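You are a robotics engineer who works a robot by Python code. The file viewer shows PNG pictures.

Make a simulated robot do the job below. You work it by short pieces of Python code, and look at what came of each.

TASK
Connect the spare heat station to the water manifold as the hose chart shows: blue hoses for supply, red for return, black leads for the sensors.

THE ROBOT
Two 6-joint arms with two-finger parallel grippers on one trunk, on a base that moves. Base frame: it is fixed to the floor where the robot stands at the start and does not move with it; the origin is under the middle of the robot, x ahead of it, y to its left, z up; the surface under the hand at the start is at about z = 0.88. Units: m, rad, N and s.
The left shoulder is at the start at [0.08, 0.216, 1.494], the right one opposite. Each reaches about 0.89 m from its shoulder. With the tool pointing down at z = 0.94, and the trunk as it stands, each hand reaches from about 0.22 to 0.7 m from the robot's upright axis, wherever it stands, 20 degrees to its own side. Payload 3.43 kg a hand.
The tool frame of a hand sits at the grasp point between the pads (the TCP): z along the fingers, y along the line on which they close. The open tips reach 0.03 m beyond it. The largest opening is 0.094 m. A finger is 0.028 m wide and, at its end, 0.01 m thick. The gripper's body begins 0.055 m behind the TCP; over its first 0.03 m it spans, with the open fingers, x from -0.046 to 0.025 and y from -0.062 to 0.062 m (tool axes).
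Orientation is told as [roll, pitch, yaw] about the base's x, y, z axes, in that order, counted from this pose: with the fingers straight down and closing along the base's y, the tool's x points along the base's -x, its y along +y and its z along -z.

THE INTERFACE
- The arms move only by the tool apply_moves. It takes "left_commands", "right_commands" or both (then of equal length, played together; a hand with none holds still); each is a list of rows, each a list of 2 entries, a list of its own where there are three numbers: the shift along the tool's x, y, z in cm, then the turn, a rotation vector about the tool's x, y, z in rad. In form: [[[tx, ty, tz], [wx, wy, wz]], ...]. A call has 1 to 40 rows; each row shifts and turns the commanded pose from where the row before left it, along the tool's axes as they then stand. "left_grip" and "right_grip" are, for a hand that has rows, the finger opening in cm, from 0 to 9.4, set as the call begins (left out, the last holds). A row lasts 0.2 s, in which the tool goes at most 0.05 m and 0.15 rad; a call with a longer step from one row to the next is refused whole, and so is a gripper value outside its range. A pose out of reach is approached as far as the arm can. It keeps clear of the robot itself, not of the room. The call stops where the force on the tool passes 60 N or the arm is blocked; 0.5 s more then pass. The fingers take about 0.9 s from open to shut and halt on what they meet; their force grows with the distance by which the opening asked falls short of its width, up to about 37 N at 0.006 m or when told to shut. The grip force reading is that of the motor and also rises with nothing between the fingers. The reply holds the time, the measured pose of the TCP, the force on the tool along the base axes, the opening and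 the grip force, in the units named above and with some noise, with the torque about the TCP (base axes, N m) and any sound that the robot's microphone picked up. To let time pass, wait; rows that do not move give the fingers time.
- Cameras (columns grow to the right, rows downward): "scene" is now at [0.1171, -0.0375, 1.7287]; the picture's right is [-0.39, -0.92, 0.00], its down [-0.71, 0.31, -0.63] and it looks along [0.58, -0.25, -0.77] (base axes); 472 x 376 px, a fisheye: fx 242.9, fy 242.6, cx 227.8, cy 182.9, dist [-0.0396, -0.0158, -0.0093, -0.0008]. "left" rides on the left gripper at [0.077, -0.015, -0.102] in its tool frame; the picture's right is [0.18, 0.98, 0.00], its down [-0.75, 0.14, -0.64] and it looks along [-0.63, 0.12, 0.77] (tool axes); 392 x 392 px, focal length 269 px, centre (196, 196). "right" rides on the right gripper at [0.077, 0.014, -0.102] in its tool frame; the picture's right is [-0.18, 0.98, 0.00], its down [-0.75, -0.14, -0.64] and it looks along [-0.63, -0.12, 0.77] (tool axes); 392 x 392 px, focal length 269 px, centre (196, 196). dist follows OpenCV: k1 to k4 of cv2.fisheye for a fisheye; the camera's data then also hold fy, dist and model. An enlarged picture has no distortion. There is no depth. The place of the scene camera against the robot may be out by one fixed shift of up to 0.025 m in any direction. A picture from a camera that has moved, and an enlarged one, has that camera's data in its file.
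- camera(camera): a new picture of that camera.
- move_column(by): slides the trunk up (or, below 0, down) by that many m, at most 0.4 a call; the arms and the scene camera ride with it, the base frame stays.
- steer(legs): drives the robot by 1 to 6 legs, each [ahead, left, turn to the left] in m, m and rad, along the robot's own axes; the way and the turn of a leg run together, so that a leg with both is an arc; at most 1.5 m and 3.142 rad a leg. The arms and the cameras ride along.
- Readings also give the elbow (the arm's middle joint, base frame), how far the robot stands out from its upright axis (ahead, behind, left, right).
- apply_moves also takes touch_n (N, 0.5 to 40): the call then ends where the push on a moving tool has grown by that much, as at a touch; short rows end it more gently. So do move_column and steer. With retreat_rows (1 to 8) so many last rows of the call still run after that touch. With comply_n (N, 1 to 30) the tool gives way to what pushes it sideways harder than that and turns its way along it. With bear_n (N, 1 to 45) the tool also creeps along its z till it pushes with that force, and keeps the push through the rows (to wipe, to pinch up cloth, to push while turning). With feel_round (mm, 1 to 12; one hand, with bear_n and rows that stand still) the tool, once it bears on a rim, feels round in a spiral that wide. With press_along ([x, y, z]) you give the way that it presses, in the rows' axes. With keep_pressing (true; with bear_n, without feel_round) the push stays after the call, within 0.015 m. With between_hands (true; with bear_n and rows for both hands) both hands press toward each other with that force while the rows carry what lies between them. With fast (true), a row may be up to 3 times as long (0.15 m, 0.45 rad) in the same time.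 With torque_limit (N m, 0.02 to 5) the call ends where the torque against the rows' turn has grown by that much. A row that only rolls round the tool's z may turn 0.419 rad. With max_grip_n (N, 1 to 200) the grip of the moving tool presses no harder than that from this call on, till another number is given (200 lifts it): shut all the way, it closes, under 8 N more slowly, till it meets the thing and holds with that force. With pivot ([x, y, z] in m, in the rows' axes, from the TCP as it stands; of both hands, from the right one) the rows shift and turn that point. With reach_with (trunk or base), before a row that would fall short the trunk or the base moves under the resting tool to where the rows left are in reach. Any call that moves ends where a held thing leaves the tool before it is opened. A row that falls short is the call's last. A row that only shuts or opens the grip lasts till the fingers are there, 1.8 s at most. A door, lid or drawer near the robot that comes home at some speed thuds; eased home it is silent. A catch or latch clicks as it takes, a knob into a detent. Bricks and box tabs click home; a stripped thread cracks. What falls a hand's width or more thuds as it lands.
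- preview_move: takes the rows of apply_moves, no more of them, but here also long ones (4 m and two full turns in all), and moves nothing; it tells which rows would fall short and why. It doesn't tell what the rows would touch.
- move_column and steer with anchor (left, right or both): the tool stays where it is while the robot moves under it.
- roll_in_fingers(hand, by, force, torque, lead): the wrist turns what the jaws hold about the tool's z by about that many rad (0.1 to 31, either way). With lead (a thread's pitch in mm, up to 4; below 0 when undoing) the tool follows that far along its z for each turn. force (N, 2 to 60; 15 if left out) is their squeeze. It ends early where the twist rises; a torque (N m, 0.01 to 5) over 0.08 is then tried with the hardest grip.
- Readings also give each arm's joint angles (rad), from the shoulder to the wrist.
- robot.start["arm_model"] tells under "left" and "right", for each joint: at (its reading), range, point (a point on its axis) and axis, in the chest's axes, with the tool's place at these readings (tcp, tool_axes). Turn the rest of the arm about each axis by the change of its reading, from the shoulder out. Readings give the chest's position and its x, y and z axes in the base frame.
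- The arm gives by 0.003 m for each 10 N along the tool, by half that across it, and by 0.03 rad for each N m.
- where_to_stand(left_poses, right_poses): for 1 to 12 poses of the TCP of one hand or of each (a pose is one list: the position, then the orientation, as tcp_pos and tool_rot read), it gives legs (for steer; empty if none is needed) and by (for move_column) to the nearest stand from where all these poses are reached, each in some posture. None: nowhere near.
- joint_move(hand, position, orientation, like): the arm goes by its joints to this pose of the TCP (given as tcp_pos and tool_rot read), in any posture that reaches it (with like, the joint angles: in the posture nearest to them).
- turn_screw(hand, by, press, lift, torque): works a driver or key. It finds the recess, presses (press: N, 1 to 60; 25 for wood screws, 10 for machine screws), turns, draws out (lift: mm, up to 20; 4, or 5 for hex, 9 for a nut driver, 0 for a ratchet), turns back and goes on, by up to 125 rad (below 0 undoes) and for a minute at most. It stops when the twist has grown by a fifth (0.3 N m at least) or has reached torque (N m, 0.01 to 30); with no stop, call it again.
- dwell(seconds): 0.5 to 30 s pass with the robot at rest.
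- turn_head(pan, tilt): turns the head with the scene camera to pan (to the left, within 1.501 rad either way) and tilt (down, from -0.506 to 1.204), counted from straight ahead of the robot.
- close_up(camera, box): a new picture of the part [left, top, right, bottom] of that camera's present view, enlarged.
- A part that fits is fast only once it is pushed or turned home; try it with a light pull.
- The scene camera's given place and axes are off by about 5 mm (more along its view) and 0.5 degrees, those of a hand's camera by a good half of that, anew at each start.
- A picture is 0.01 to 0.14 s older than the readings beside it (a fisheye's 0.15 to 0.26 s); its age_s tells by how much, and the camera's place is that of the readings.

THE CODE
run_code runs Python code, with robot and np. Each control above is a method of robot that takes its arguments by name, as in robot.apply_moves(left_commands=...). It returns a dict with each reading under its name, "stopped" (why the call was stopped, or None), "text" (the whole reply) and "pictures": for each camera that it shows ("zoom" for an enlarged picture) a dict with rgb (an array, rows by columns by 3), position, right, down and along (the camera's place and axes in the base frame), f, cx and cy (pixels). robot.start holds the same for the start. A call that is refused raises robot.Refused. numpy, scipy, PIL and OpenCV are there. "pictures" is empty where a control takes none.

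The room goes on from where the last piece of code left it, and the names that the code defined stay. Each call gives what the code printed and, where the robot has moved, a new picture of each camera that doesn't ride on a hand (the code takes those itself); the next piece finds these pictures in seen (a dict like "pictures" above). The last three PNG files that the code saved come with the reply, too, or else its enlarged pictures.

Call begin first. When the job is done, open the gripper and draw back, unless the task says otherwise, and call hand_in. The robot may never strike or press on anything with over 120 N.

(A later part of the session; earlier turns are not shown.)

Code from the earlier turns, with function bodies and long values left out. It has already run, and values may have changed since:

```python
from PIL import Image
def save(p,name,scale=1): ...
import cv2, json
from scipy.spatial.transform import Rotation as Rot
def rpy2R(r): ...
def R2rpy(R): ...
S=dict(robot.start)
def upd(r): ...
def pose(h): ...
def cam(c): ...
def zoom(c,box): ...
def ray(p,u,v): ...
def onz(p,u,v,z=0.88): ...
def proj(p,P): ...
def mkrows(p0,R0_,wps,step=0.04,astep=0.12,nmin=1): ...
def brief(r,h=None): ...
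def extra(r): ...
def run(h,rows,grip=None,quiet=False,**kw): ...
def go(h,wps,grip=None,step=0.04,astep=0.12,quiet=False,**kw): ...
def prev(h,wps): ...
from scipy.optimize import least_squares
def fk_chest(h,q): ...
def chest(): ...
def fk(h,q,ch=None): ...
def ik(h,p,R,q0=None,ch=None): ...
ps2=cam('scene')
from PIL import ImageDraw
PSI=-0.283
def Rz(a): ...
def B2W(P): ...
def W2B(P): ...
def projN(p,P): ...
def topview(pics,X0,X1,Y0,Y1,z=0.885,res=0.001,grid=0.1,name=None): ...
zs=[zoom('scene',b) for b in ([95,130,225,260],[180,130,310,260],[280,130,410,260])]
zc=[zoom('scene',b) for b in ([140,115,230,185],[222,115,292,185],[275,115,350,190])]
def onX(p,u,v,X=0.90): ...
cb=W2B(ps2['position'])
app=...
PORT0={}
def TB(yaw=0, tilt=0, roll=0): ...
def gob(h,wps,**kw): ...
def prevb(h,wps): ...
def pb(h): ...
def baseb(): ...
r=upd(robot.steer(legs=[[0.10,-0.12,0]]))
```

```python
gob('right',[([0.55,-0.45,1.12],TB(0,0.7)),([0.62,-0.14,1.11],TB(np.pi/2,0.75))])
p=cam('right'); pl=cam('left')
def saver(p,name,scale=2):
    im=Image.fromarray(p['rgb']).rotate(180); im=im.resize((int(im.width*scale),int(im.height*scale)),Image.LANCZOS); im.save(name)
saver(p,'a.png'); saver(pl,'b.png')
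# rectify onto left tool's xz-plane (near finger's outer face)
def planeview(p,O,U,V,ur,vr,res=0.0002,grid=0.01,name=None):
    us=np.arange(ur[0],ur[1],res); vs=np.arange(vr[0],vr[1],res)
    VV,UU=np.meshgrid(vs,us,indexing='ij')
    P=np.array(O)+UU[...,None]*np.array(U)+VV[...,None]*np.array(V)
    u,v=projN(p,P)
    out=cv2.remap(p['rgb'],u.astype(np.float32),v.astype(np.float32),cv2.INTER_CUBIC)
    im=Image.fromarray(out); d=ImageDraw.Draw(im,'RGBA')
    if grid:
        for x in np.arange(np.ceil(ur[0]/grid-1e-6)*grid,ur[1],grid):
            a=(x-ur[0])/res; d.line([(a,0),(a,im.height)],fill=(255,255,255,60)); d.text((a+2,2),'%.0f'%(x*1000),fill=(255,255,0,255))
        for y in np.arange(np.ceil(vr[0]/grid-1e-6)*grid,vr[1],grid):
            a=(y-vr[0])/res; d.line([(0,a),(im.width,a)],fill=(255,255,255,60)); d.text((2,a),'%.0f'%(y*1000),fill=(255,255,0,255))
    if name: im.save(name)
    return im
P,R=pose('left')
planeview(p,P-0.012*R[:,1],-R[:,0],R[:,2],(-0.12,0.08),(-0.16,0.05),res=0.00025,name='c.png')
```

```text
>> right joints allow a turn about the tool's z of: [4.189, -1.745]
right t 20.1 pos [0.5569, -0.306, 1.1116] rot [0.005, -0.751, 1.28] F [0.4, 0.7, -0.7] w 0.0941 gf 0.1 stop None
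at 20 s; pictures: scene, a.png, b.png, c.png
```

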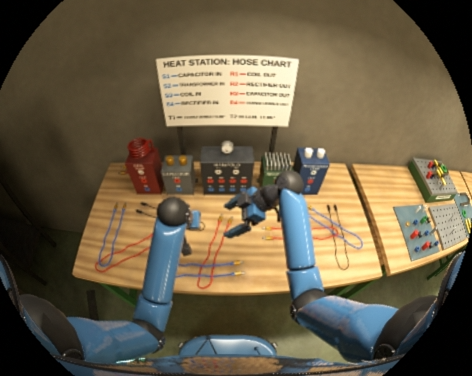

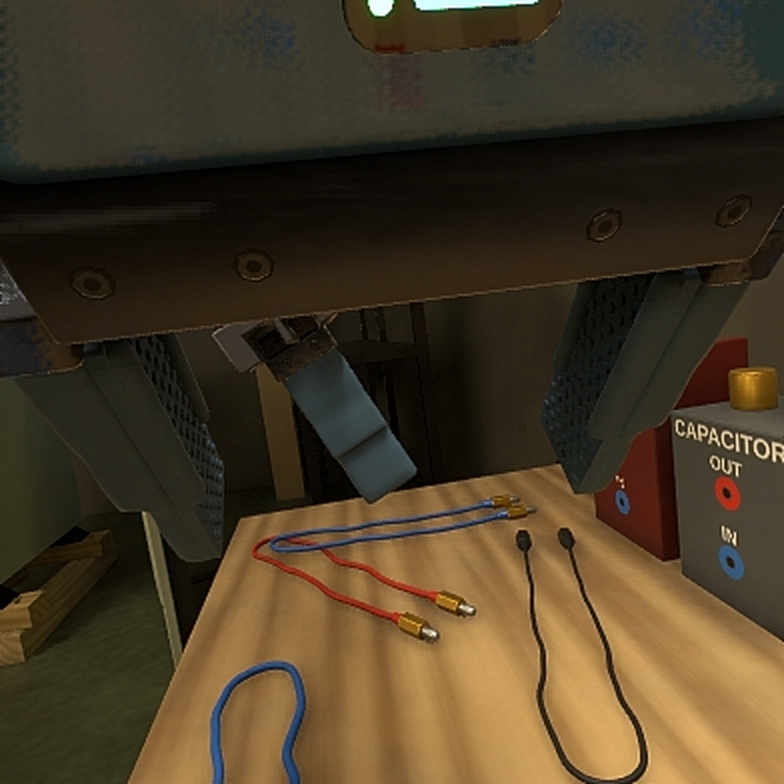

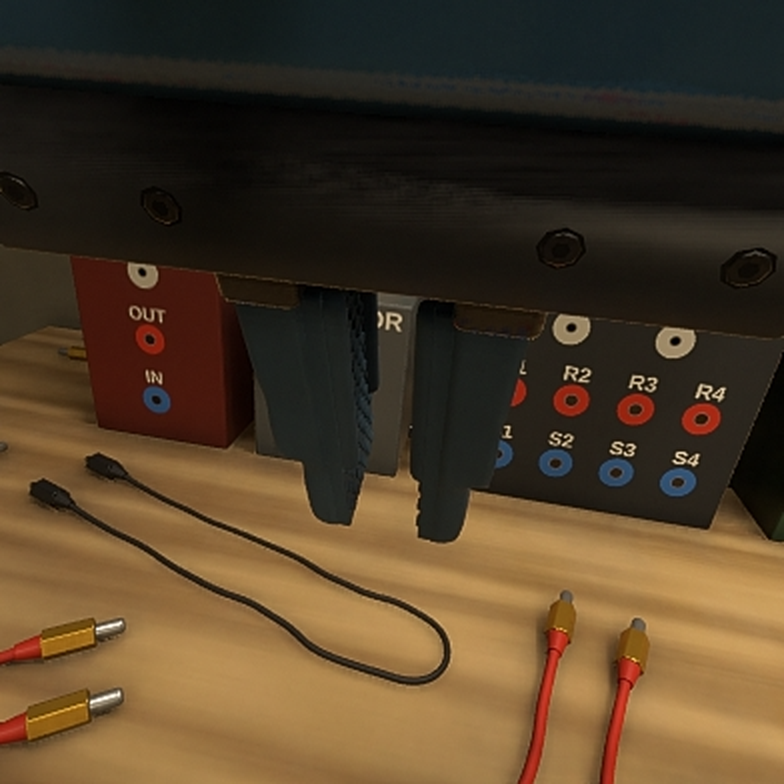

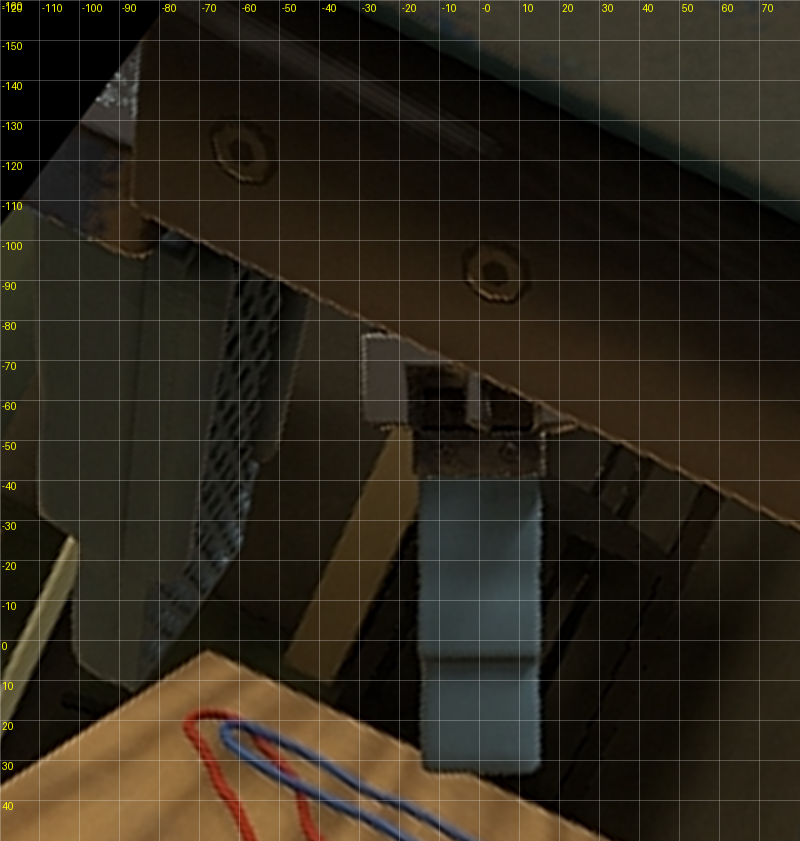

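```python
prevb('right',[([0.62,-0.22,1.19],TB(np.pi/2,1.15))])
gob('right',[([0.62,-0.22,1.19],TB(np.pi/2,1.15))])
p=cam('right'); saver(p,'a.png')
P,R=pose('left')
planeview(p,P-0.03*R[:,1],-R[:,0],R[:,2],(-0.14,0.12),(-0.26,0.05),res=0.00035,grid=0.02,name='c.png')
```

```text
every row is in reach
   >> right joints allow a turn about the tool's z of: [4.189, -1.745]
right t 21.4 pos [0.5346, -0.3856, 1.1889] rot [-0.018, -1.147, 1.311] F [0.0, -0.2, -0.2] w 0.0941 gf 0.0 stop None
at 21 s; pictures: scene, a.png, c.png
```

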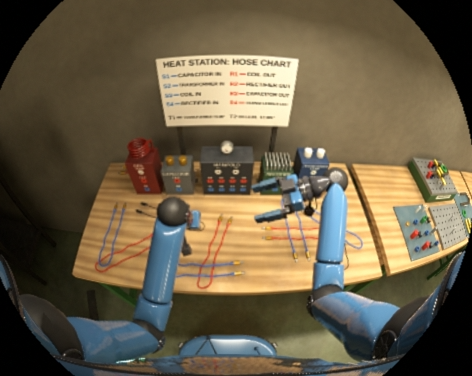

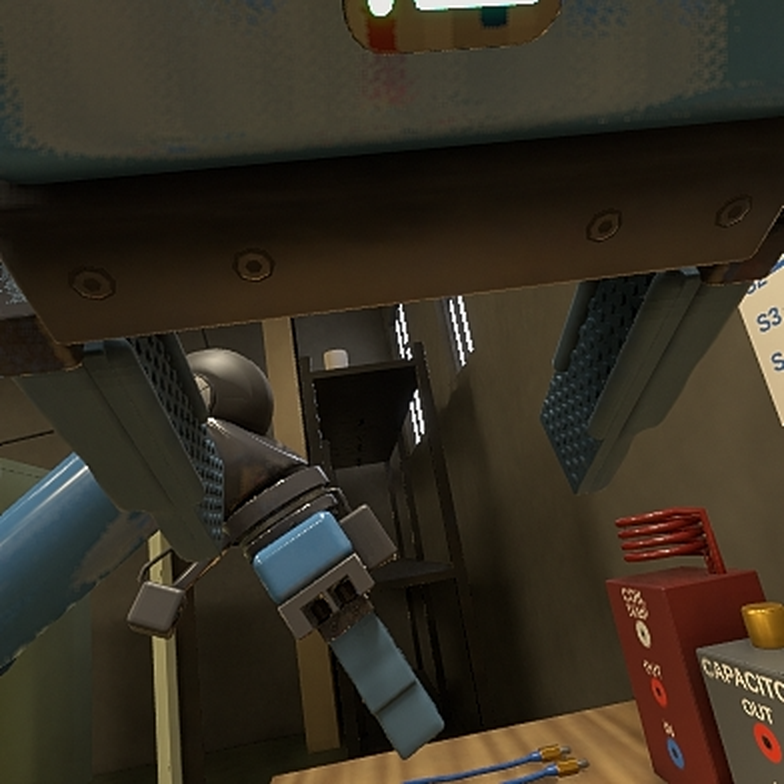

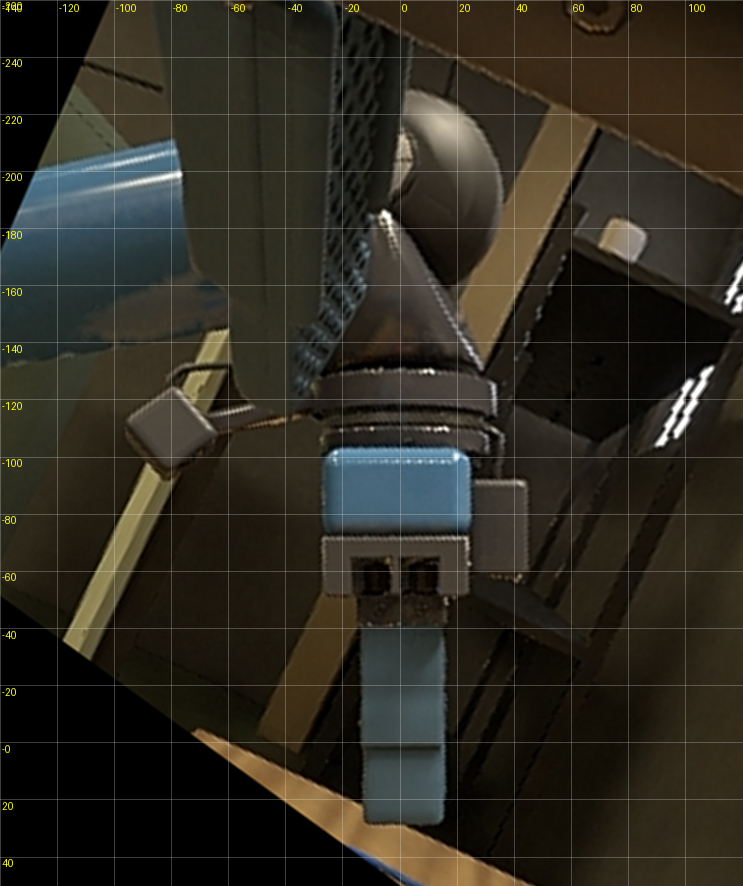

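```python
gob('right',[([0.58,-0.40,1.14],TB(0.6,0.8)),([0.62,-0.48,1.10],TB(0,0.5))])
TILT=np.radians(25)
prevb('left',[([0.75,-0.06,1.02],TB(0,TILT)),([0.83,-0.10,0.97],TB(0,TILT))])
gob('left',[([0.75,-0.06,1.02],TB(0,TILT)),([0.83,-0.10,0.97],TB(0,TILT))],grip=9.0)
p=cam('left'); saver(p,'a.png')
u,v=proj(p,B2W(PORT0['S2'])); z=zoom('left',[u-40,v-40,u+40,v+40]); saver(z,'b.png'); print(z['rgb'].shape)
print(S['left_joint angles'])
```

```text
>> right joints allow a turn about the tool's z of: [3.316, -2.618]
right t 24.8 pos [0.4588, -0.6326, 1.1013] rot [0.006, -0.501, -0.291] F [-0.6, -1.0, 0.4] w 0.0941 gf 0.1 stop None
every row is in reach
   >> left joints allow a turn about the tool's z of: [3.316, -2.443]
left t 27.6 pos [0.7684, -0.3287, 0.9714] rot [0.003, -0.433, -0.285] F [-0.1, 0.5, -0.1] w 0.0894 gf 0.0 stop None
(392, 392, 3)
[-0.332, 0.942, 0.0, 0.244, -0.201, -0.787, 0.447]
at 28 s; pictures: scene, a.png, b.png
```

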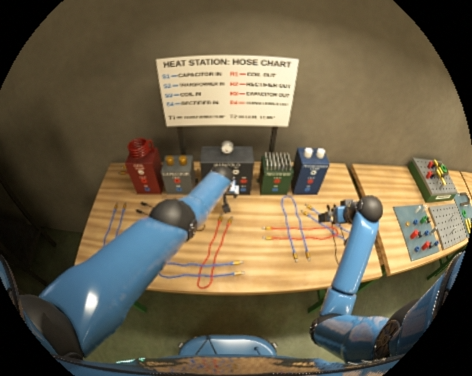

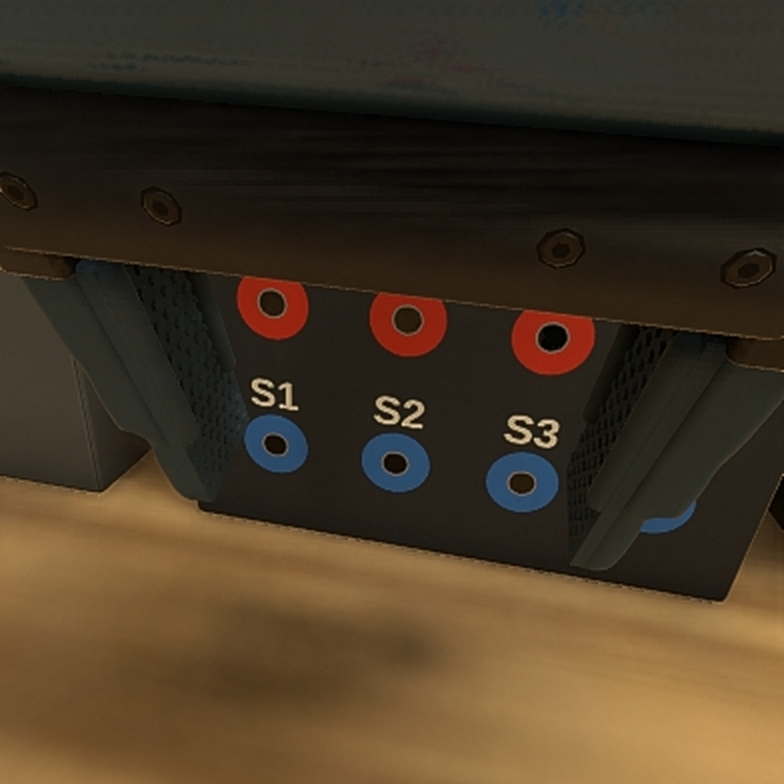

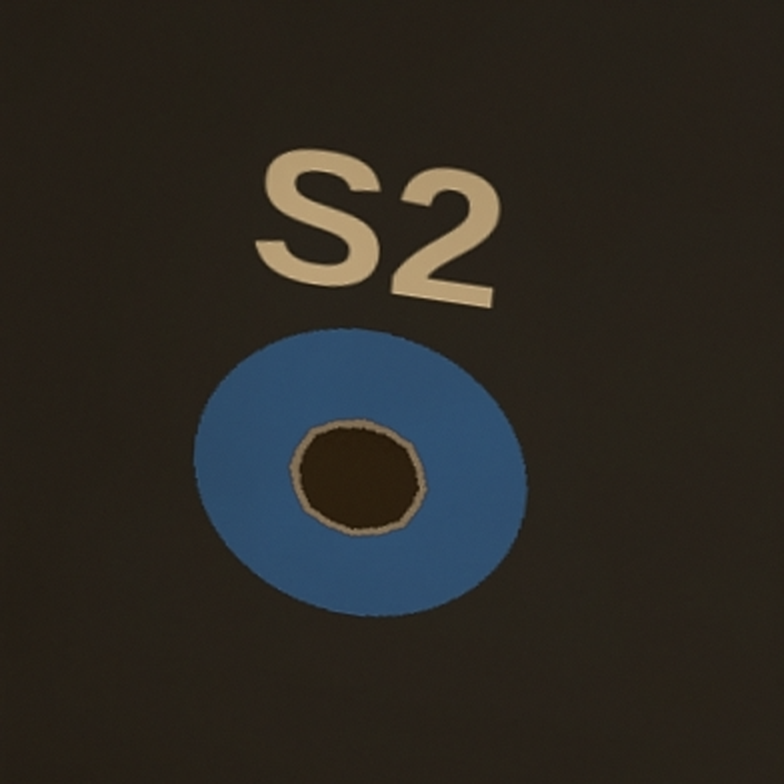

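```python
gob('left',[([0.76,-0.05,1.03],TB(0,TILT))])
r=upd(robot.move_column(by=-0.15,anchor='both')); extra(r); brief(r); print(S['chest position'],S['left_joint angles'],S['right_joint angles'],S['right_elbow'])
def avgpose(h,n=4):
    Ps=[];Rs=[]
    for i in range(n):
        p=cam(h); a,b=pose(h); Ps.append(a); Rs.append(b)
    return np.mean(Ps,0),Rot.from_matrix(np.array(Rs)).mean().as_matrix(),p,np.std(Ps,0),np.std([R2rpy(x) for x in Rs],0)
upd(robot.dwell(seconds=0.5))
for i in range(4):
    p=cam('left'); P,R=pose('left'); print(S['time_s'],S['left_tcp_pos'],S['left_tool_rot'],R.T@(p['position']-P),R.T@p['along'],R.T@p['right'])
print(robot.camera(camera='left').keys())
```

```text
>> left joints allow a turn about the tool's z of: [3.142, -2.618]
left t 29.2 pos [0.7152, -0.2595, 1.029] rot [0.001, -0.438, -0.284] F [0.5, 0.2, 0.3] w 0.0894 gf 0.1 stop None
   >> right hand out of reach, approached as far as the arm can: row 1
left t 31.3 pos [0.7154, -0.2588, 1.0284] rot [0.001, -0.438, -0.284] F [0.1, 0.5, 0.0] w 0.0894 gf 0.1 stop None
right t 31.3 pos [0.4597, -0.633, 1.1001] rot [0.004, -0.494, -0.29] F [-1.3, 0.6, -0.5] w 0.0941 gf 0.1 stop None
[0.0626, -0.1449, 1.3984] [-0.283, 0.524, 0.0, 1.52, -0.119, -1.623, 0.251] [0.396, 0.288, 0.0, 2.159, 0.202, -1.977, -0.265] [0.1863, -0.4601, 1.0602]
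31.8 [0.7153, -0.2587, 1.0283] [0.001, -0.438, -0.284] [ 0.0767 -0.0162 -0.1026] [-0.63    0.1169  0.7677] [0.1841 0.9829 0.0013]
31.8 [0.7153, -0.2587, 1.0283] [0.001, -0.438, -0.284] [ 0.0767 -0.0162 -0.1026] [-0.63    0.1169  0.7677] [0.1841 0.9829 0.0013]
31.8 [0.7153, -0.2587, 1.0283] [0.001, -0.438, -0.284] [ 0.0767 -0.0162 -0.1026] [-0.63    0.1169  0.7677] [0.1841 0.9829 0.0013]
31.8 [0.7153, -0.2587, 1.0283] [0.001, -0.438, -0.284] [ 0.0767 -0.0162 -0.1026] [-0.63    0.1169  0.7677] [0.1841 0.9829 0.0013]
dict_keys(['stopped', 'text', 'taken', 'pictures'])
at 32 s; pictures: scene
```

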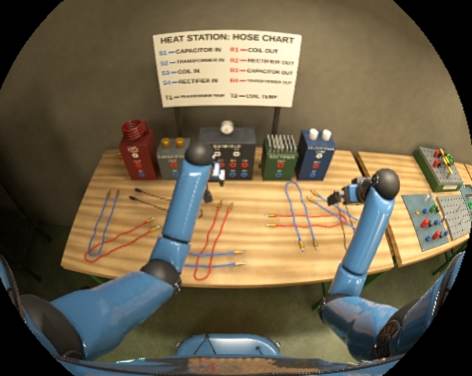

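```python
def camR(p): return np.stack([p['right'],p['down'],p['along']],1)
acc={'left':[],'right':[]}
for i in range(8):
    upd(robot.dwell(seconds=0.5))
    for h in ('left','right'):
        p=cam(h); P,R=pose(h); acc[h].append((P,R,p['position'],camR(p)))
        if h=='left': print(S['left_tcp_pos'],S['left_tool_rot'],p['position'],p['along'],S['left_force'])
for h in acc:
    print(h,np.mean([R.T@(c-P) for P,R,c,C in acc[h]],0)); print(np.mean([R.T@C for P,R,c,C in acc[h]],0))
```

```text
[0.7153, -0.2587, 1.0282] [0.001, -0.438, -0.284] [ 0.6022 -0.2427  1.0887] [ 0.8932 -0.1381 -0.4279] [0.4, -0.1, 0.0]
[0.7153, -0.2587, 1.0281] [0.001, -0.438, -0.284] [ 0.6022 -0.2427  1.0886] [ 0.8932 -0.1381 -0.4279] [0.2, 0.3, -0.7]
[0.7153, -0.2587, 1.0281] [0.001, -0.438, -0.284] [ 0.6022 -0.2427  1.0886] [ 0.8932 -0.1381 -0.4279] [-0.1, -0.8, -0.5]
[0.7153, -0.2587, 1.0281] [0.001, -0.438, -0.284] [ 0.6022 -0.2427  1.0886] [ 0.8932 -0.1381 -0.4279] [0.2, 0.2, 0.2]
[0.7153, -0.2587, 1.0281] [0.001, -0.438, -0.284] [ 0.6022 -0.2427  1.0886] [ 0.8932 -0.1381 -0.4279] [-0.2, 0.7, -0.4]
[0.7153, -0.2587, 1.0281] [0.001, -0.438, -0.284] [ 0.6022 -0.2427  1.0886] [ 0.8932 -0.1381 -0.4279] [-0.5, -0.9, -0.3]
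[0.7153, -0.2587, 1.0281] [0.001, -0.438, -0.284] [ 0.6022 -0.2427  1.0886] [ 0.8932 -0.1381 -0.4279] [-0.1, -0.6, -1.3]
[0.7153, -0.2587, 1.0281] [0.001, -0.438, -0.284] [ 0.6022 -0.2427  1.0886] [ 0.8932 -0.1381 -0.4279] [0.5, -0.6, -0.1]
left [ 0.0767 -0.0162 -0.1028]
[[ 0.184  -0.7544 -0.63  ]
 [ 0.9829  0.1421  0.1169]
 [ 0.0013 -0.6408  0.7677]]
right [ 0.0769  0.0135 -0.1022]
[[-0.1844 -0.7539 -0.6305]
 [ 0.9829 -0.1414 -0.1185]
 [ 0.0001 -0.6417  0.7671]]
at 36 s; pictures: scene
```

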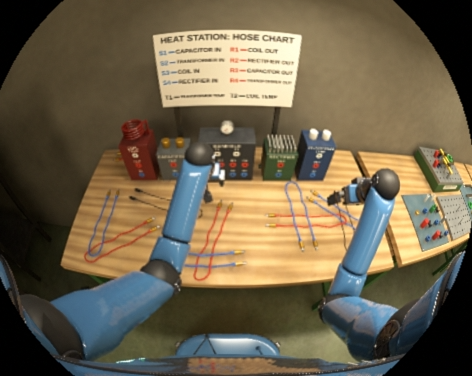

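```python
VIEWS=[]
def snap(h,wait=0.5):
    if wait: upd(robot.dwell(seconds=wait))
    p=cam(h); P,R=pose(h); p=dict(p); p['P']=P; p['R']=R; p['h']=h; p['q']=S[h+'_joint angles']; return p
def okb(h,wps,verbose=True):
    p,R=pose(h)
    r=robot.preview_move(**{h+'_commands':mkrows(p,R,[(B2W(a),b) for a,b in wps],0.1,0.3)})
    ok='every row is in reach' in r['text']
    if not ok and verbose: print('PREVIEW',r['text'][:400])
    return ok
Lp=[([0.76,-0.05,1.03],0,0.44,0),([0.80,-0.10,1.03],0,0.6,0),([0.82,-0.12,0.98],0,0.44,0),([0.80,-0.05,1.00],-0.5,0.6,0),([0.80,-0.12,1.00],0.4,0.6,0),
    ([0.80,-0.08,1.00],0,0.6,0.35),([0.80,-0.08,1.00],0,0.6,-0.35),([0.82,0.0,1.03],-0.2,0.8,0),([0.82,0.09,0.98],0,0.44,0),([0.80,0.16,1.02],0,0.6,0),([0.82,0.245,0.98],0,0.44,0),([0.80,0.24,1.03],0.3,0.7,0.2),([0.75,0.2,1.04],-0.3,0.5,0)]
for P,y,t,ro in Lp:
    w=[(P,TB(y,t,ro))]
    if okb('left',w):
        gob('left',w,quiet=True); v=snap('left'); VIEWS.append(v); print(v['R'].T@(v['position']-v['P']))
gob('left',[([0.66,0.25,1.06],TB(0,0.6))])
Rp=[([0.76,-0.48,1.03],0,0.5,0),([0.82,-0.485,0.98],0,0.44,0),([0.80,-0.48,1.03],-0.3,0.7,-0.2),([0.80,-0.41,1.02],0,0.6,0),([0.82,-0.33,0.98],0,0.44,0),([0.82,-0.25,1.03],0.2,0.8,0),([0.80,-0.19,1.00],0.5,0.6,0),([0.80,-0.12,1.00],-0.4,0.6,0),
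    ([0.80,-0.16,1.00],0,0.6,0.35),([0.80,-0.16,1.00],0,0.6,-0.35),([0.82,-0.12,0.98],0,0.44,0),([0.80,-0.14,1.03],0,0.6,0),([0.76,-0.19,1.03],0,0.44,0)]
for P,y,t,ro in Rp:
    w=[(P,TB(y,t,ro))]
    if okb('right',w):
        gob('right',w,quiet=True); v=snap('right'); VIEWS.append(v); print(v['R'].T@(v['position']-v['P']))
gob('right',[([0.66,-0.45,1.06],TB(0,0.6))])
def sheet(ims,cols,name):
    w,h=ims[0].size; rows=(len(ims)+cols-1)//cols; o=Image.new('RGB',(w*cols,h*rows))
    for i,im in enumerate(ims): o.paste(im,((i%cols)*w,(i//cols)*h))
    o.save(name)
sheet([Image.fromarray(v['rgb']).rotate(180).resize((200,200)) for v in VIEWS],7,'a.png')
```

```text
>> left joints allow a turn about the tool's z of: [3.142, -2.618]
[ 0.0767 -0.0145 -0.1014]
   >> left joints allow a turn about the tool's z of: [3.316, -2.618]
[ 0.0762 -0.0132 -0.1017]
   >> left joints allow a turn about the tool's z of: [3.316, -2.618]
[ 0.0766 -0.0152 -0.1013]
   >> left joints allow a turn about the tool's z of: [2.618, -3.316]
[ 0.0773 -0.0137 -0.1029]
   >> left joints allow a turn about the tool's z of: [3.84, -2.094]
[ 0.0749 -0.0154 -0.1027]
   >> left joints allow a turn about the tool's z of: [3.491, -2.443]
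[ 0.0774 -0.0143 -0.1025]
   >> left joints allow a turn about the tool's z of: [2.967, -2.793]
[ 0.0779 -0.0131 -0.1012]
   >> left joints allow a turn about the tool's z of: [2.793, -2.967]
[ 0.0772 -0.0152 -0.1026]
   >> left joints allow a turn about the tool's z of: [2.967, -2.967]
[ 0.0766 -0.0154 -0.1029]
   >> left joints allow a turn about the tool's z of: [2.793, -3.142]
[ 0.078  -0.0149 -0.1007]
   >> left joints allow a turn about the tool's z of: [2.618, -3.142]
[ 0.0771 -0.0151 -0.1007]
   >> left joints allow a turn about the tool's z of: [3.142, -2.793]
[ 0.0798 -0.0161 -0.1013]
   >> left joints allow a turn about the tool's z of: [2.443, -3.491]
[ 0.0766 -0.0149 -0.0998]
   >> left joints allow a turn about the tool's z of: [2.618, -3.316]
left t 59.9 pos [0.7026, 0.0557, 1.0597] rot [0.002, -0.602, -0.283] F [0.5, 0.1, -0.4] w 0.0894 gf 0.0 stop None
   >> right joints allow a turn about the tool's z of: [3.142, -2.618]
[ 0.0785  0.0127 -0.1007]
   >> right joints allow a turn about the tool's z of: [3.142, -2.618]
[ 0.0779  0.0131 -0.0994]
   >> right joints allow a turn about the tool's z of: [2.793, -3.142]
[ 0.0755  0.0135 -0.101 ]
   >> right joints allow a turn about the tool's z of: [3.142, -2.793]
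[ 0.0776  0.0135 -0.1005]
   >> right joints allow a turn about the tool's z of: [2.967, -2.967]
[ 0.0767  0.0153 -0.1021]
   >> right joints allow a turn about the tool's z of: [2.967, -2.793]
[ 0.077   0.0142 -0.0999]
   >> right joints allow a turn about the tool's z of: [3.316, -2.618]
[ 0.078   0.0145 -0.1023]
   >> right joints allow a turn about the tool's z of: [2.094, -3.84]
[ 0.0775  0.0157 -0.1019]
   >> right joints allow a turn about the tool's z of: [2.793, -2.967]
[ 0.0763  0.0141 -0.1013]
   >> right joints allow a turn about the tool's z of: [2.443, -3.491]
[ 0.0758  0.0141 -0.1025]
   >> right joints allow a turn about the tool's z of: [2.618, -3.316]
[ 0.0771  0.0151 -0.1008]
   >> right joints allow a turn about the tool's z of: [2.618, -3.316]
[ 0.0789  0.0145 -0.1018]
   >> right joints allow a turn about the tool's z of: [2.618, -3.142]
[ 0.0773  0.0138 -0.1014]
   >> right joints allow a turn about the tool's z of: [3.142, -2.618]
right t 86.6 pos [0.5072, -0.6171, 1.0607] rot [0.004, -0.603, -0.283] F [-0.1, 0.0, 0.9] w 0.0941 gf 0.0 stop None
at 87 s; pictures: scene, a.png
```

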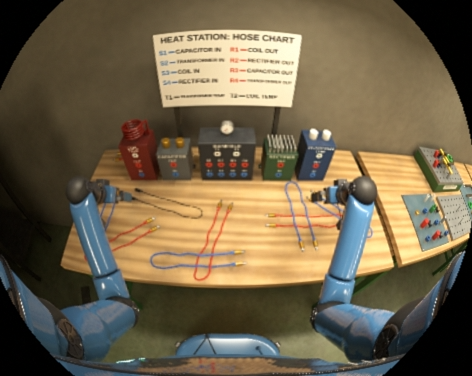

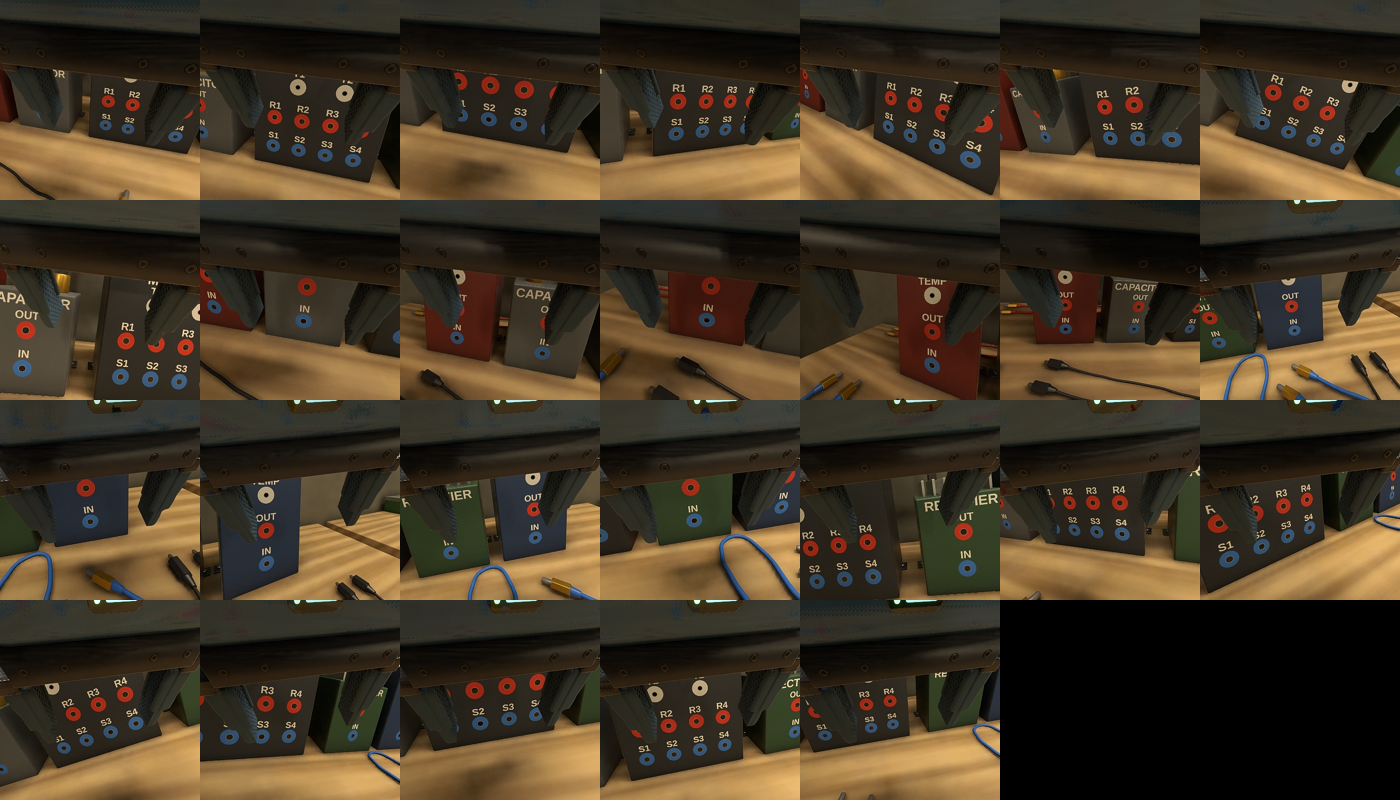

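```python
from scipy import ndimage as ndi
def kind(k): return 'b' if (k[0]=='S' or k.endswith('_in')) else 'r' if (k[0]=='R' or k.endswith('_out')) else 'w'
def facepatch(p,Pb,half=0.03,res=0.00025):
    a=np.arange(-half,half+1e-9,res); VV,UU=np.meshgrid(a,a,indexing='ij')
    P=np.stack([np.full_like(UU,Pb[0]),Pb[1]-UU,Pb[2]-VV],-1)@Rz(PSI).T
    u,v=projN(p,P)
    return cv2.remap(p['rgb'],u.astype(np.float32),v.astype(np.float32),cv2.INTER_LINEAR).astype(np.float32),a
def feat(im,kd):
    R,G,B=im[...,0],im[...,1],im[...,2]
    return (0.7*B+0.6*G-1.0*R) if kd=='b' else (R-G*0.8-0.2*B) if kd=='r' else (G+0.5*B)
def finddisc(p,Pb,kd,search=0.014,dbg=False):
    res=0.00025; im,a=facepatch(p,Pb,search+0.018,res); f=feat(im,kd)
    t=np.arange(-0.017,0.0171,res); rr=np.hypot(*np.meshgrid(t,t))
    T=((rr<0.013)&(rr>0.005)).astype(np.float32)
    m=cv2.matchTemplate(f,T,cv2.TM_CCOEFF_NORMED); _,sc,_,loc=cv2.minMaxLoc(m)
    c=np.array(loc,float)+len(t)//2
    if sc<0.6: return None
    for it in range(2):
        ang=np.linspace(0,2*np.pi,72,endpoint=False); rs=np.arange(0.0095,0.0165,0.0001)/res
        prof=ndi.map_coordinates(f,[c[1]+np.outer(np.sin(ang),rs),c[0]+np.outer(np.cos(ang),rs)],order=1)
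        g=-ndi.gaussian_filter1d(prof,4,axis=1,order=1); r_=rs[g.argmax(1)]*res
        A=np.c_[np.ones(72),np.cos(ang),np.sin(ang)]
        s=least_squares(lambda x:(A@x-r_)*1e3,[0.013,0,0],loss='cauchy',f_scale=0.2); x=s.x
        c=c+x[1:]/res; inl=np.mean(np.abs(s.fun)<0.5)
    Q=np.array([Pb[0],Pb[1]-(a[0]+c[0]*res),Pb[2]-(a[0]+c[1]*res)])
    return dict(Q=Q,uv=proj(p,B2W(Q)),sc=sc,r=x[0],inl=inl)
def collect(PORT,views,search=0.014):
    obs=[]
    for i,v in enumerate(views):
        for k,Pb in PORT.items():
            u=proj(v,B2W(Pb))
            if not(10<u[0]<382 and 10<u[1]<270): continue
            d=finddisc(v,Pb,kind(k),search)
            if d and d['inl']>0.85 and 0.0118<d['r']<0.0145: obs.append((i,k,d['uv'],d))
    return obs
obs=collect(PORT0,VIEWS); print(len(obs))
for k in PORT0:
    o=[d for i,kk,uv,d in obs if kk==k]
    if o: print(k,len(o),np.mean([d['Q'] for d in o],0)-PORT0[k],np.std([d['Q'] for d in o],0),np.mean([d['r'] for d in o]).round(4))
```

```text
125
coil_in 5 [ 0.      0.0035 -0.0106] [0.     0.0063 0.0017] 0.0139
coil_out 2 [ 0.     -0.0001 -0.0061] [0.     0.0017 0.0025] 0.014
coil_t 2 [ 0.      0.0007 -0.003 ] [0.     0.0007 0.0003] 0.0138
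cap_in 5 [ 0.      0.001  -0.0103] [0.     0.0107 0.0017] 0.014
cap_out 3 [-0.     -0.001  -0.0052] [0.     0.0081 0.0014] 0.0139
S1 10 [ 0.      0.0035 -0.0087] [0.     0.0049 0.0019] 0.0137
S2 14 [-0.      0.0012 -0.0082] [0.     0.0062 0.002 ] 0.0138
S3 14 [-0.     -0.0015 -0.0084] [0.     0.0068 0.0017] 0.0138
S4 11 [ 0.     -0.0032 -0.0081] [0.     0.0059 0.0019] 0.0137
R1 7 [ 0.      0.0025 -0.0035] [0.    0.005 0.002] 0.0139
R2 12 [-0.      0.0033 -0.0035] [0.     0.0051 0.0017] 0.0138
R3 13 [-0.     -0.0013 -0.0039] [0.     0.0069 0.0018] 0.0137
R4 7 [ 0.      0.0002 -0.0042] [0.     0.005  0.0018] 0.0135
T1 1 [ 0.      0.0037 -0.0008] [0. 0. 0.] 0.0139
T2 2 [ 0.     -0.002  -0.0019] [0.     0.001  0.0011] 0.0137
rec_in 5 [ 0.      0.0014 -0.007 ] [0.     0.0092 0.0017] 0.0136
rec_out 3 [-0.      0.0036 -0.0048] [0.     0.0056 0.0014] 0.0135
tr_in 5 [ 0.      0.0001 -0.0068] [0.     0.0047 0.0012] 0.0136
tr_out 3 [-0.      0.0027 -0.0041] [0.     0.0021 0.0015] 0.0136
tr_t 1 [0.     0.0004 0.0014] [0. 0. 0.] 0.0136
at 87 s; pictures: none, as the robot has not moved
```

```python
NOM={'left':(np.array([0.077,-0.015,-0.102]),np.array([[0.184,-0.7544,-0.63],[0.9829,0.1421,0.1169],[0.0013,-0.6408,0.7677]])),
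     'right':(np.array([0.077,0.014,-0.102]),np.array([[-0.1844,-0.7539,-0.6305],[0.9829,-0.1414,-0.1185],[0.0001,-0.6417,0.7671]]))}
for h in NOM:
    vs=[v for v in VIEWS if v['h']==h]
    t=np.mean([v['R'].T@(v['position']-v['P']) for v in vs],0); C=Rot.from_matrix(np.array([v['R'].T@camR(v) for v in vs])).mean().as_matrix()
    print(h,t,C.round(4), np.std([Rot.from_matrix(C.T@v['R'].T@camR(v)).as_rotvec() for v in vs],0))
    NOM[h]=(t,C)
def corr(v,x,mode='cam'):
    if mode=='cam': c,C=v['position'],camR(v)
    else: t,C0=NOM[v['h']]; c,C=v['P']+v['R']@t,v['R']@C0
    C2=C@Rot.from_rotvec(x[3:6]).as_matrix(); q=dict(v)
    q['position']=c+C@x[:3]; q['right'],q['down'],q['along']=C2.T
    return q
def BA(obs,views,PORT,mode):
    keys=list(PORT)
    def unpack(x):
        cal={'left':x[:6],'right':x[6:12]}
        P={k:np.array([x[12]+x[13]*(x[14+2*i]+0.12),x[14+2*i],x[15+2*i]]) for i,k in enumerate(keys)}
        return cal,P
    def f(x):
        cal,P=unpack(x); cv=[corr(v,cal[v['h']],mode) for v in views]
        e=[proj(cv[i],B2W(P[k]))-uv for i,k,uv,d in obs]
        return np.r_[np.ravel(e),x[:3]/0.01,x[6:9]/0.01,x[3:6]/0.02,x[9:12]/0.02]
    x0=np.r_[np.zeros(12),0.9,0,np.ravel([PORT[k][1:] for k in keys])]
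    s=least_squares(f,x0,loss='soft_l1',x_scale=0.001); cal,P=unpack(s.x)
    print(mode,'rms',np.sqrt(np.mean(s.fun[:-12]**2)),'slope',s.x[13]); print(cal)
    return cal,P,s
calT,PT,sT=BA(obs,VIEWS,PORT0,'tcp')
cal,PORT,s=BA(obs,VIEWS,PORT0,'cam')
for k in PORT: print(k,PORT[k],PT[k]-PORT[k])
```

```text
left [ 0.0771 -0.0147 -0.1017] [[ 0.1836 -0.754  -0.6306]
 [ 0.983   0.1406  0.1181]
 [-0.0004 -0.6416  0.767 ]] [0.0015 0.0017 0.0009]
right [ 0.0772  0.0141 -0.1012] [[-0.1839 -0.7536 -0.6311]
 [ 0.9829 -0.1411 -0.1179]
 [-0.0002 -0.642   0.7667]] [0.0011 0.0012 0.001 ]
tcp rms 0.6735243777428443 slope 0.005130596550324996
{'left': array([-0.0018,  0.0009,  0.0067, -0.0008,  0.0057,  0.0006]), 'right': array([-0.0003,  0.0012, -0.0005, -0.0027,  0.0029,  0.0013])}
cam rms 0.6831614043659733 slope 0.0019339120043149307
{'left': array([-0.0007, -0.0013,  0.0083, -0.0093,  0.0033, -0.0016]), 'right': array([-0.0012, -0.0004, -0.0003, -0.0111,  0.0084,  0.0053])}
coil_in [0.8915 0.2413 0.9185] [-0.0002  0.0001  0.0012]
coil_out [0.8915 0.2422 0.9731] [-0.0002 -0.0004  0.0022]
coil_t [0.8915 0.2421 1.028 ] [-0.0002  0.      0.0026]
cap_in [0.8912 0.0909 0.9189] [-0.0007 -0.0002  0.0004]
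cap_out [0.8912 0.0911 0.9733] [-0.0007 -0.0004  0.0007]
S1 [ 0.8909 -0.0498  0.9197] [-0.0012 -0.0011 -0.0004]
S2 [ 0.8908 -0.0957  0.9197] [-0.0013 -0.0008 -0.0002]
S3 [ 0.8907 -0.1418  0.9197] [-0.0015 -0.0008  0.0001]
S4 [ 0.8906 -0.1875  0.9198] [-0.0016 -0.001  -0.0002]
R1 [ 0.8909 -0.0499  0.9742] [-0.0012 -0.0009  0.0003]
R2 [ 0.8908 -0.0958  0.9745] [-0.0013 -0.0009  0.0002]
R3 [ 0.8907 -0.1419  0.9745] [-0.0015 -0.0007  0.0002]
R4 [ 0.8906 -0.188   0.9744] [-0.0016 -0.0003  0.    ]
T1 [ 0.8908 -0.0834  1.0291] [-0.0013 -0.0018 -0.0001]
T2 [ 0.8907 -0.1537  1.0292] [-0.0015 -0.0011  0.0002]
rec_in [ 0.8904 -0.3286  0.9196] [-0.0021 -0.0006  0.0002]
rec_out [ 0.8904 -0.3288  0.9744] [-0.0021 -0.0007  0.0004]
tr_in [ 0.8901 -0.4787  0.9193] [-0.0025  0.0006  0.0013]
tr_out [ 0.8901 -0.4792  0.9743] [-0.0025  0.0011  0.0017]
tr_t [ 0.8901 -0.4791  1.0312] [-0.0025  0.0009 -0.0009]
at 87 s; pictures: none, as the robot has not moved
```

```python
def fused(v,w=0.5,wr=0.5):
    t,C0=NOM[v['h']]
    Rc=camR(v)@C0.T; Rc=Rot.from_matrix(Rc).as_matrix()
    R=v['R']@Rot.from_rotvec(wr*Rot.from_matrix(v['R'].T@Rc).as_rotvec()).as_matrix()
    P=(1-w)*v['P']+w*(v['position']-R@t)
    return P,R
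def corr(v,x,mode='cam'):
    if mode=='cam': c,C=v['position'],camR(v)
    else:
        t,C0=NOM[v['h']]
        if mode=='tcp': P,R=v['P'],v['R']
        else: P,R=fused(v,*mode)
        c,C=P+R@t,R@C0
    C2=C@Rot.from_rotvec(x[3:6]).as_matrix(); q=dict(v)
    q['position']=c+C@x[:3]; q['right'],q['down'],q['along']=C2.T
    return q
for mode in [(0.5,0.5),(0.5,1.0),(0.5,0.0),(0.3,0.5),(0.7,0.5)]:
    c_,P_,s_=BA(obs,VIEWS,PORT0,mode)
```

```text
(0.5, 0.5) rms 0.4981134596251972 slope 0.0036904830158518815
{'left': array([-0.0009, -0.0002,  0.0075, -0.0051,  0.0041, -0.0007]), 'right': array([-0.0005,  0.0003, -0.0006, -0.0072,  0.0055,  0.0027])}
(0.5, 1.0) rms 0.5428832395715254 slope 0.0037385739866176207
{'left': array([-0.0008, -0.0002,  0.0076, -0.0054,  0.0042, -0.0012]), 'right': array([-0.0001,  0.0001, -0.0007, -0.008 ,  0.0047,  0.0026])}
(0.5, 0.0) rms 0.48816823111474156 slope 0.0034435655688789617
{'left': array([-0.0011, -0.    ,  0.0074, -0.0047,  0.0039, -0.0002]), 'right': array([-0.0008,  0.0005, -0.0004, -0.0064,  0.0062,  0.0029])}
(0.3, 0.5) rms 0.5407868270718874 slope 0.004362407351430519
{'left': array([-0.0012,  0.0003,  0.0073, -0.0034,  0.0047, -0.0004]), 'right': array([-0.0002,  0.0005, -0.0006, -0.0058,  0.0041,  0.002 ])}
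(0.7, 0.5) rms 0.5192531326386984 slope 0.0029368646472283243
{'left': array([-0.0008, -0.0006,  0.0078, -0.0067,  0.0036, -0.0009]), 'right': array([-0.0008,  0.    , -0.0005, -0.0084,  0.007 ,  0.0037])}
at 87 s; pictures: none, as the robot has not moved
```

```python
MODE=(0.5,0.3)
GRID=dict(coil_in=(.36,0),coil_out=(.36,1),coil_t=(.36,2),cap_in=(.21,0),cap_out=(.21,1),rec_in=(-.21,0),rec_out=(-.21,1),tr_in=(-.36,0),tr_out=(-.36,1),tr_t=(-.36,2),T1=(.035,2),T2=(-.035,2))
for i in range(4): GRID['S%d'%(i+1)]=(0.069-0.046*i,0); GRID['R%d'%(i+1)]=(0.069-0.046*i,1)
def BA2(obs,views,usef=False):
    def unpack(x):
        cal={'left':x[:6],'right':x[6:12]}
        P={k:np.array([x[12]+x[13]*g[0],x[14]+g[0],x[15]+0.055*g[1]]) for k,g in GRID.items()}
        return cal,P
    def f(x):
        cal,P=unpack(x); cv=[corr(v,cal[v['h']],MODE) for v in views]
        if usef:
            for c in cv: c['f']=269*(1+x[16+(c['h']=='right')])
        e=[proj(cv[i],B2W(P[k]))-uv for i,k,uv,d in obs]
        return np.r_[np.ravel(e),x[:3]/0.005,x[6:9]/0.005,x[3:6]/0.005,x[9:12]/0.005,x[16:]/0.02]
    s=least_squares(f,np.r_[np.zeros(12),0.89,0,-0.119,0.92,0,0],loss='soft_l1',x_scale=0.001); cal,P=unpack(s.x)
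    print('rms',np.sqrt(np.mean(s.fun[:-14]**2)),s.x[12:]); print(cal)
    return cal,P,s
cal,PORT,s=BA2(obs,VIEWS)
obs=collect(PORT,[corr(v,cal[v['h']],MODE) for v in VIEWS],0.006); print(len(obs), np.mean([o[3]['r'] for o in obs]))
BA2(obs,VIEWS,True)
cal,PORT,s=BA2(obs,VIEWS)
```

```text
rms 0.5565402425026867 [ 0.89    0.0016 -0.1188  0.9193  0.      0.    ]
{'left': array([-0.0007,  0.0003,  0.0075, -0.0024,  0.0037,  0.0008]), 'right': array([-0.0001,  0.0006, -0.0004, -0.0045,  0.0044,  0.0022])}
127 0.012577629871439197
rms 0.5471085434178844 [ 0.89    0.0017 -0.1188  0.9195 -0.006  -0.0072]
{'left': array([-0.0007,  0.0005,  0.0087, -0.0023,  0.0034,  0.001 ]), 'right': array([-0.    ,  0.0006,  0.0011, -0.0052,  0.0039,  0.0022])}
rms 0.5562885614162298 [ 0.89    0.0017 -0.1188  0.9193  0.      0.    ]
{'left': array([-0.0005,  0.0004,  0.0075, -0.002 ,  0.0029,  0.001 ]), 'right': array([-0.0002,  0.0006, -0.0004, -0.0046,  0.0046,  0.0022])}
at 87 s; pictures: none, as the robot has not moved
```

```python
ZT=0.8793
def extra(r):
    t=r['text'].split('\n')
    known=('time_s','left_','right_','trunk travel','robot x','stands out','chest','head pan','left joints allow','right joints allow')
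    e=[l for l in t if l.strip() and not l.startswith(known)]
    if e: print('   >>',' | '.join(e))
def look(h,wait=0.5):
    v=snap(h,wait); c=corr(v,cal[h],MODE); c['Pf'],c['Rf']=fused(v,*MODE); return c
def zlook(c,Pw,half=35):
    # enlarged picture about world point Pw, with the corrected pose of view c
    u,v=proj(c,Pw); u=np.clip(u,half,392-half); v=np.clip(v,half,392-half)
    z=dict(zoom(c['h'],[u-half,v-half,u+half,v+half]))
    for k in('position','right','down','along','h','Pf','Rf'): z[k]=c[k]
    return z
w=[([0.80,0.33,1.00],TB(0,0.2)),([0.85,0.37,0.97],TB(0,0.1))]
print(okb('left',w))
w=[([0.80,0.36,0.99],TB(0,0.15))]
if okb('left',w): gob('left',w)
c=look('left'); saver(c,'a.png')
z=zlook(c,B2W([0.82,0.37,ZT+0.008]),50); print({k:v for k,v in z.items() if k in('f','cx','cy')}); saver(z,'b.png')
topview([c,z],0.76,0.87,0.31,0.43,z=ZT+0.008,res=0.00015,grid=0.01,name='c.png')
```

```text
PREVIEW left hand would fall short: row 3 (row 3: the arm is stretched; short by 0.047 m and 0.07 rad; no clear posture reaches the last pose from here; it does with the base 0.1 m ahead and 0.0 to the left and the trunk moved by -0.15; with reach_with the robot looks for a place from which the rows are in reach)
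False
left t 88.5 pos [0.869, 0.1234, 0.9902] rot [-0.004, -0.152, -0.284] F [0.1, 0.6, 0.3] w 0.0894 gf 0.0 stop None
{'f': 1054.5, 'cx': 152.9, 'cy': 544.9}
at 89 s; pictures: scene, a.png, b.png, c.png
```

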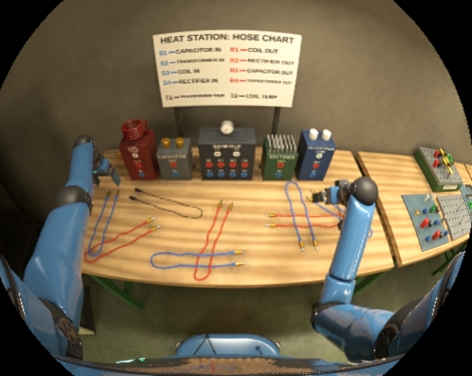

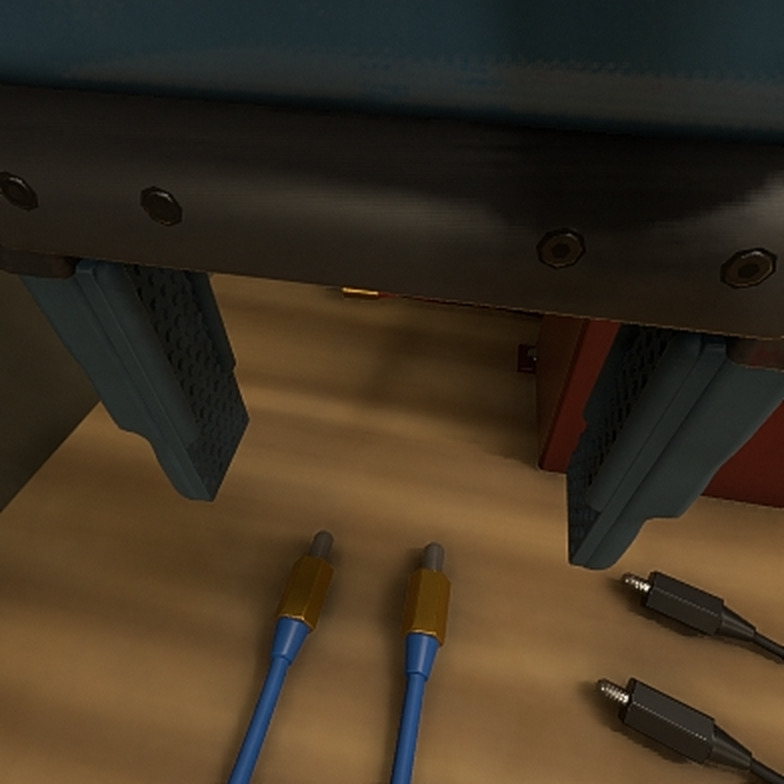

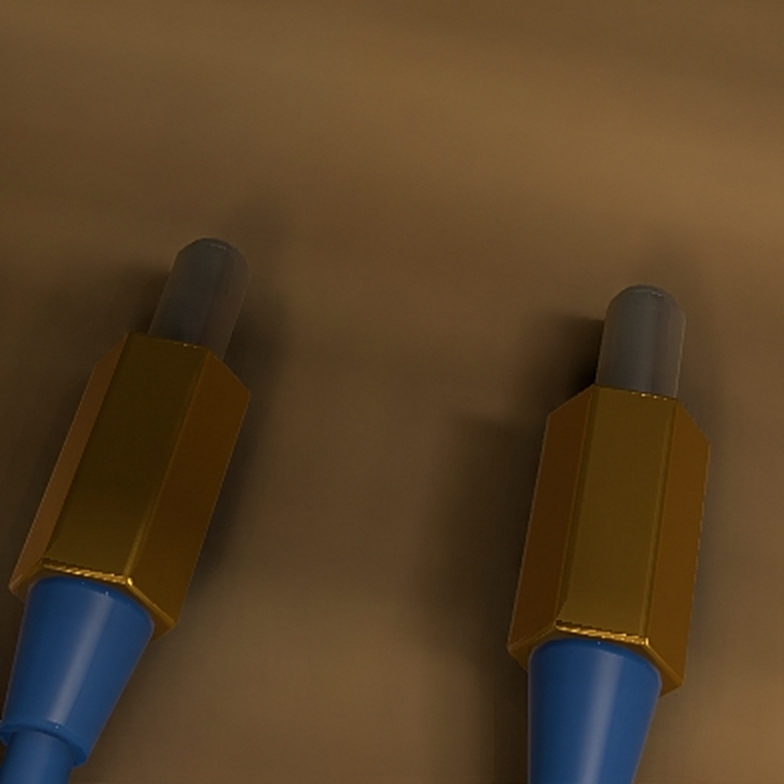

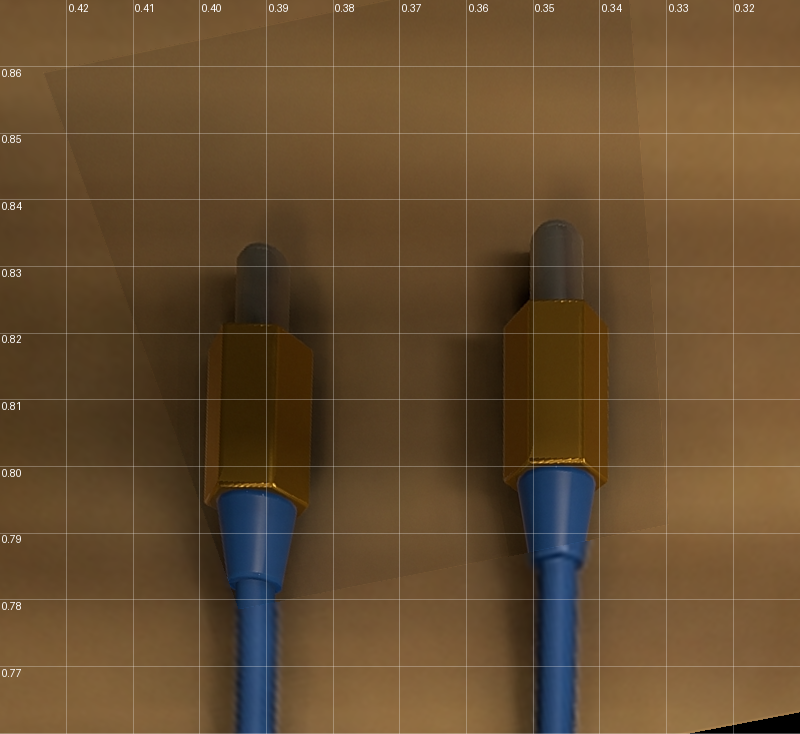

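```python
w=[([0.80,0.27,0.98],TB(0,0.15))]
if okb('left',w): gob('left',w)
c=look('left')
z=zlook(c,B2W([0.795,0.27,ZT+0.008]),33); saver(z,'a.png')
z2=zlook(c,B2W([0.835,0.26,ZT+0.008]),33)
topview([c,z,z2],0.76,0.87,0.19,0.31,z=ZT+0.007,res=0.00015,grid=0.01,name='b.png')
w=[([0.82,0.241,1.04],TB(0,0.7))]
if okb('left',w): gob('left',w)
c=look('left'); z=zlook(c,B2W(PORT['coil_t']),33); saver(z,'c.png')
```

```text
left t 90.1 pos [0.8459, 0.0352, 0.9804] rot [0.008, -0.146, -0.283] F [-0.5, -0.9, -0.9] w 0.0894 gf 0.1 stop None
left t 92.2 pos [0.8518, 0.0024, 1.0409] rot [-0.003, -0.702, -0.277] F [0.9, 0.6, 0.1] w 0.0894 gf 0.1 stop None
at 93 s; pictures: scene, a.png, b.png, c.png
```

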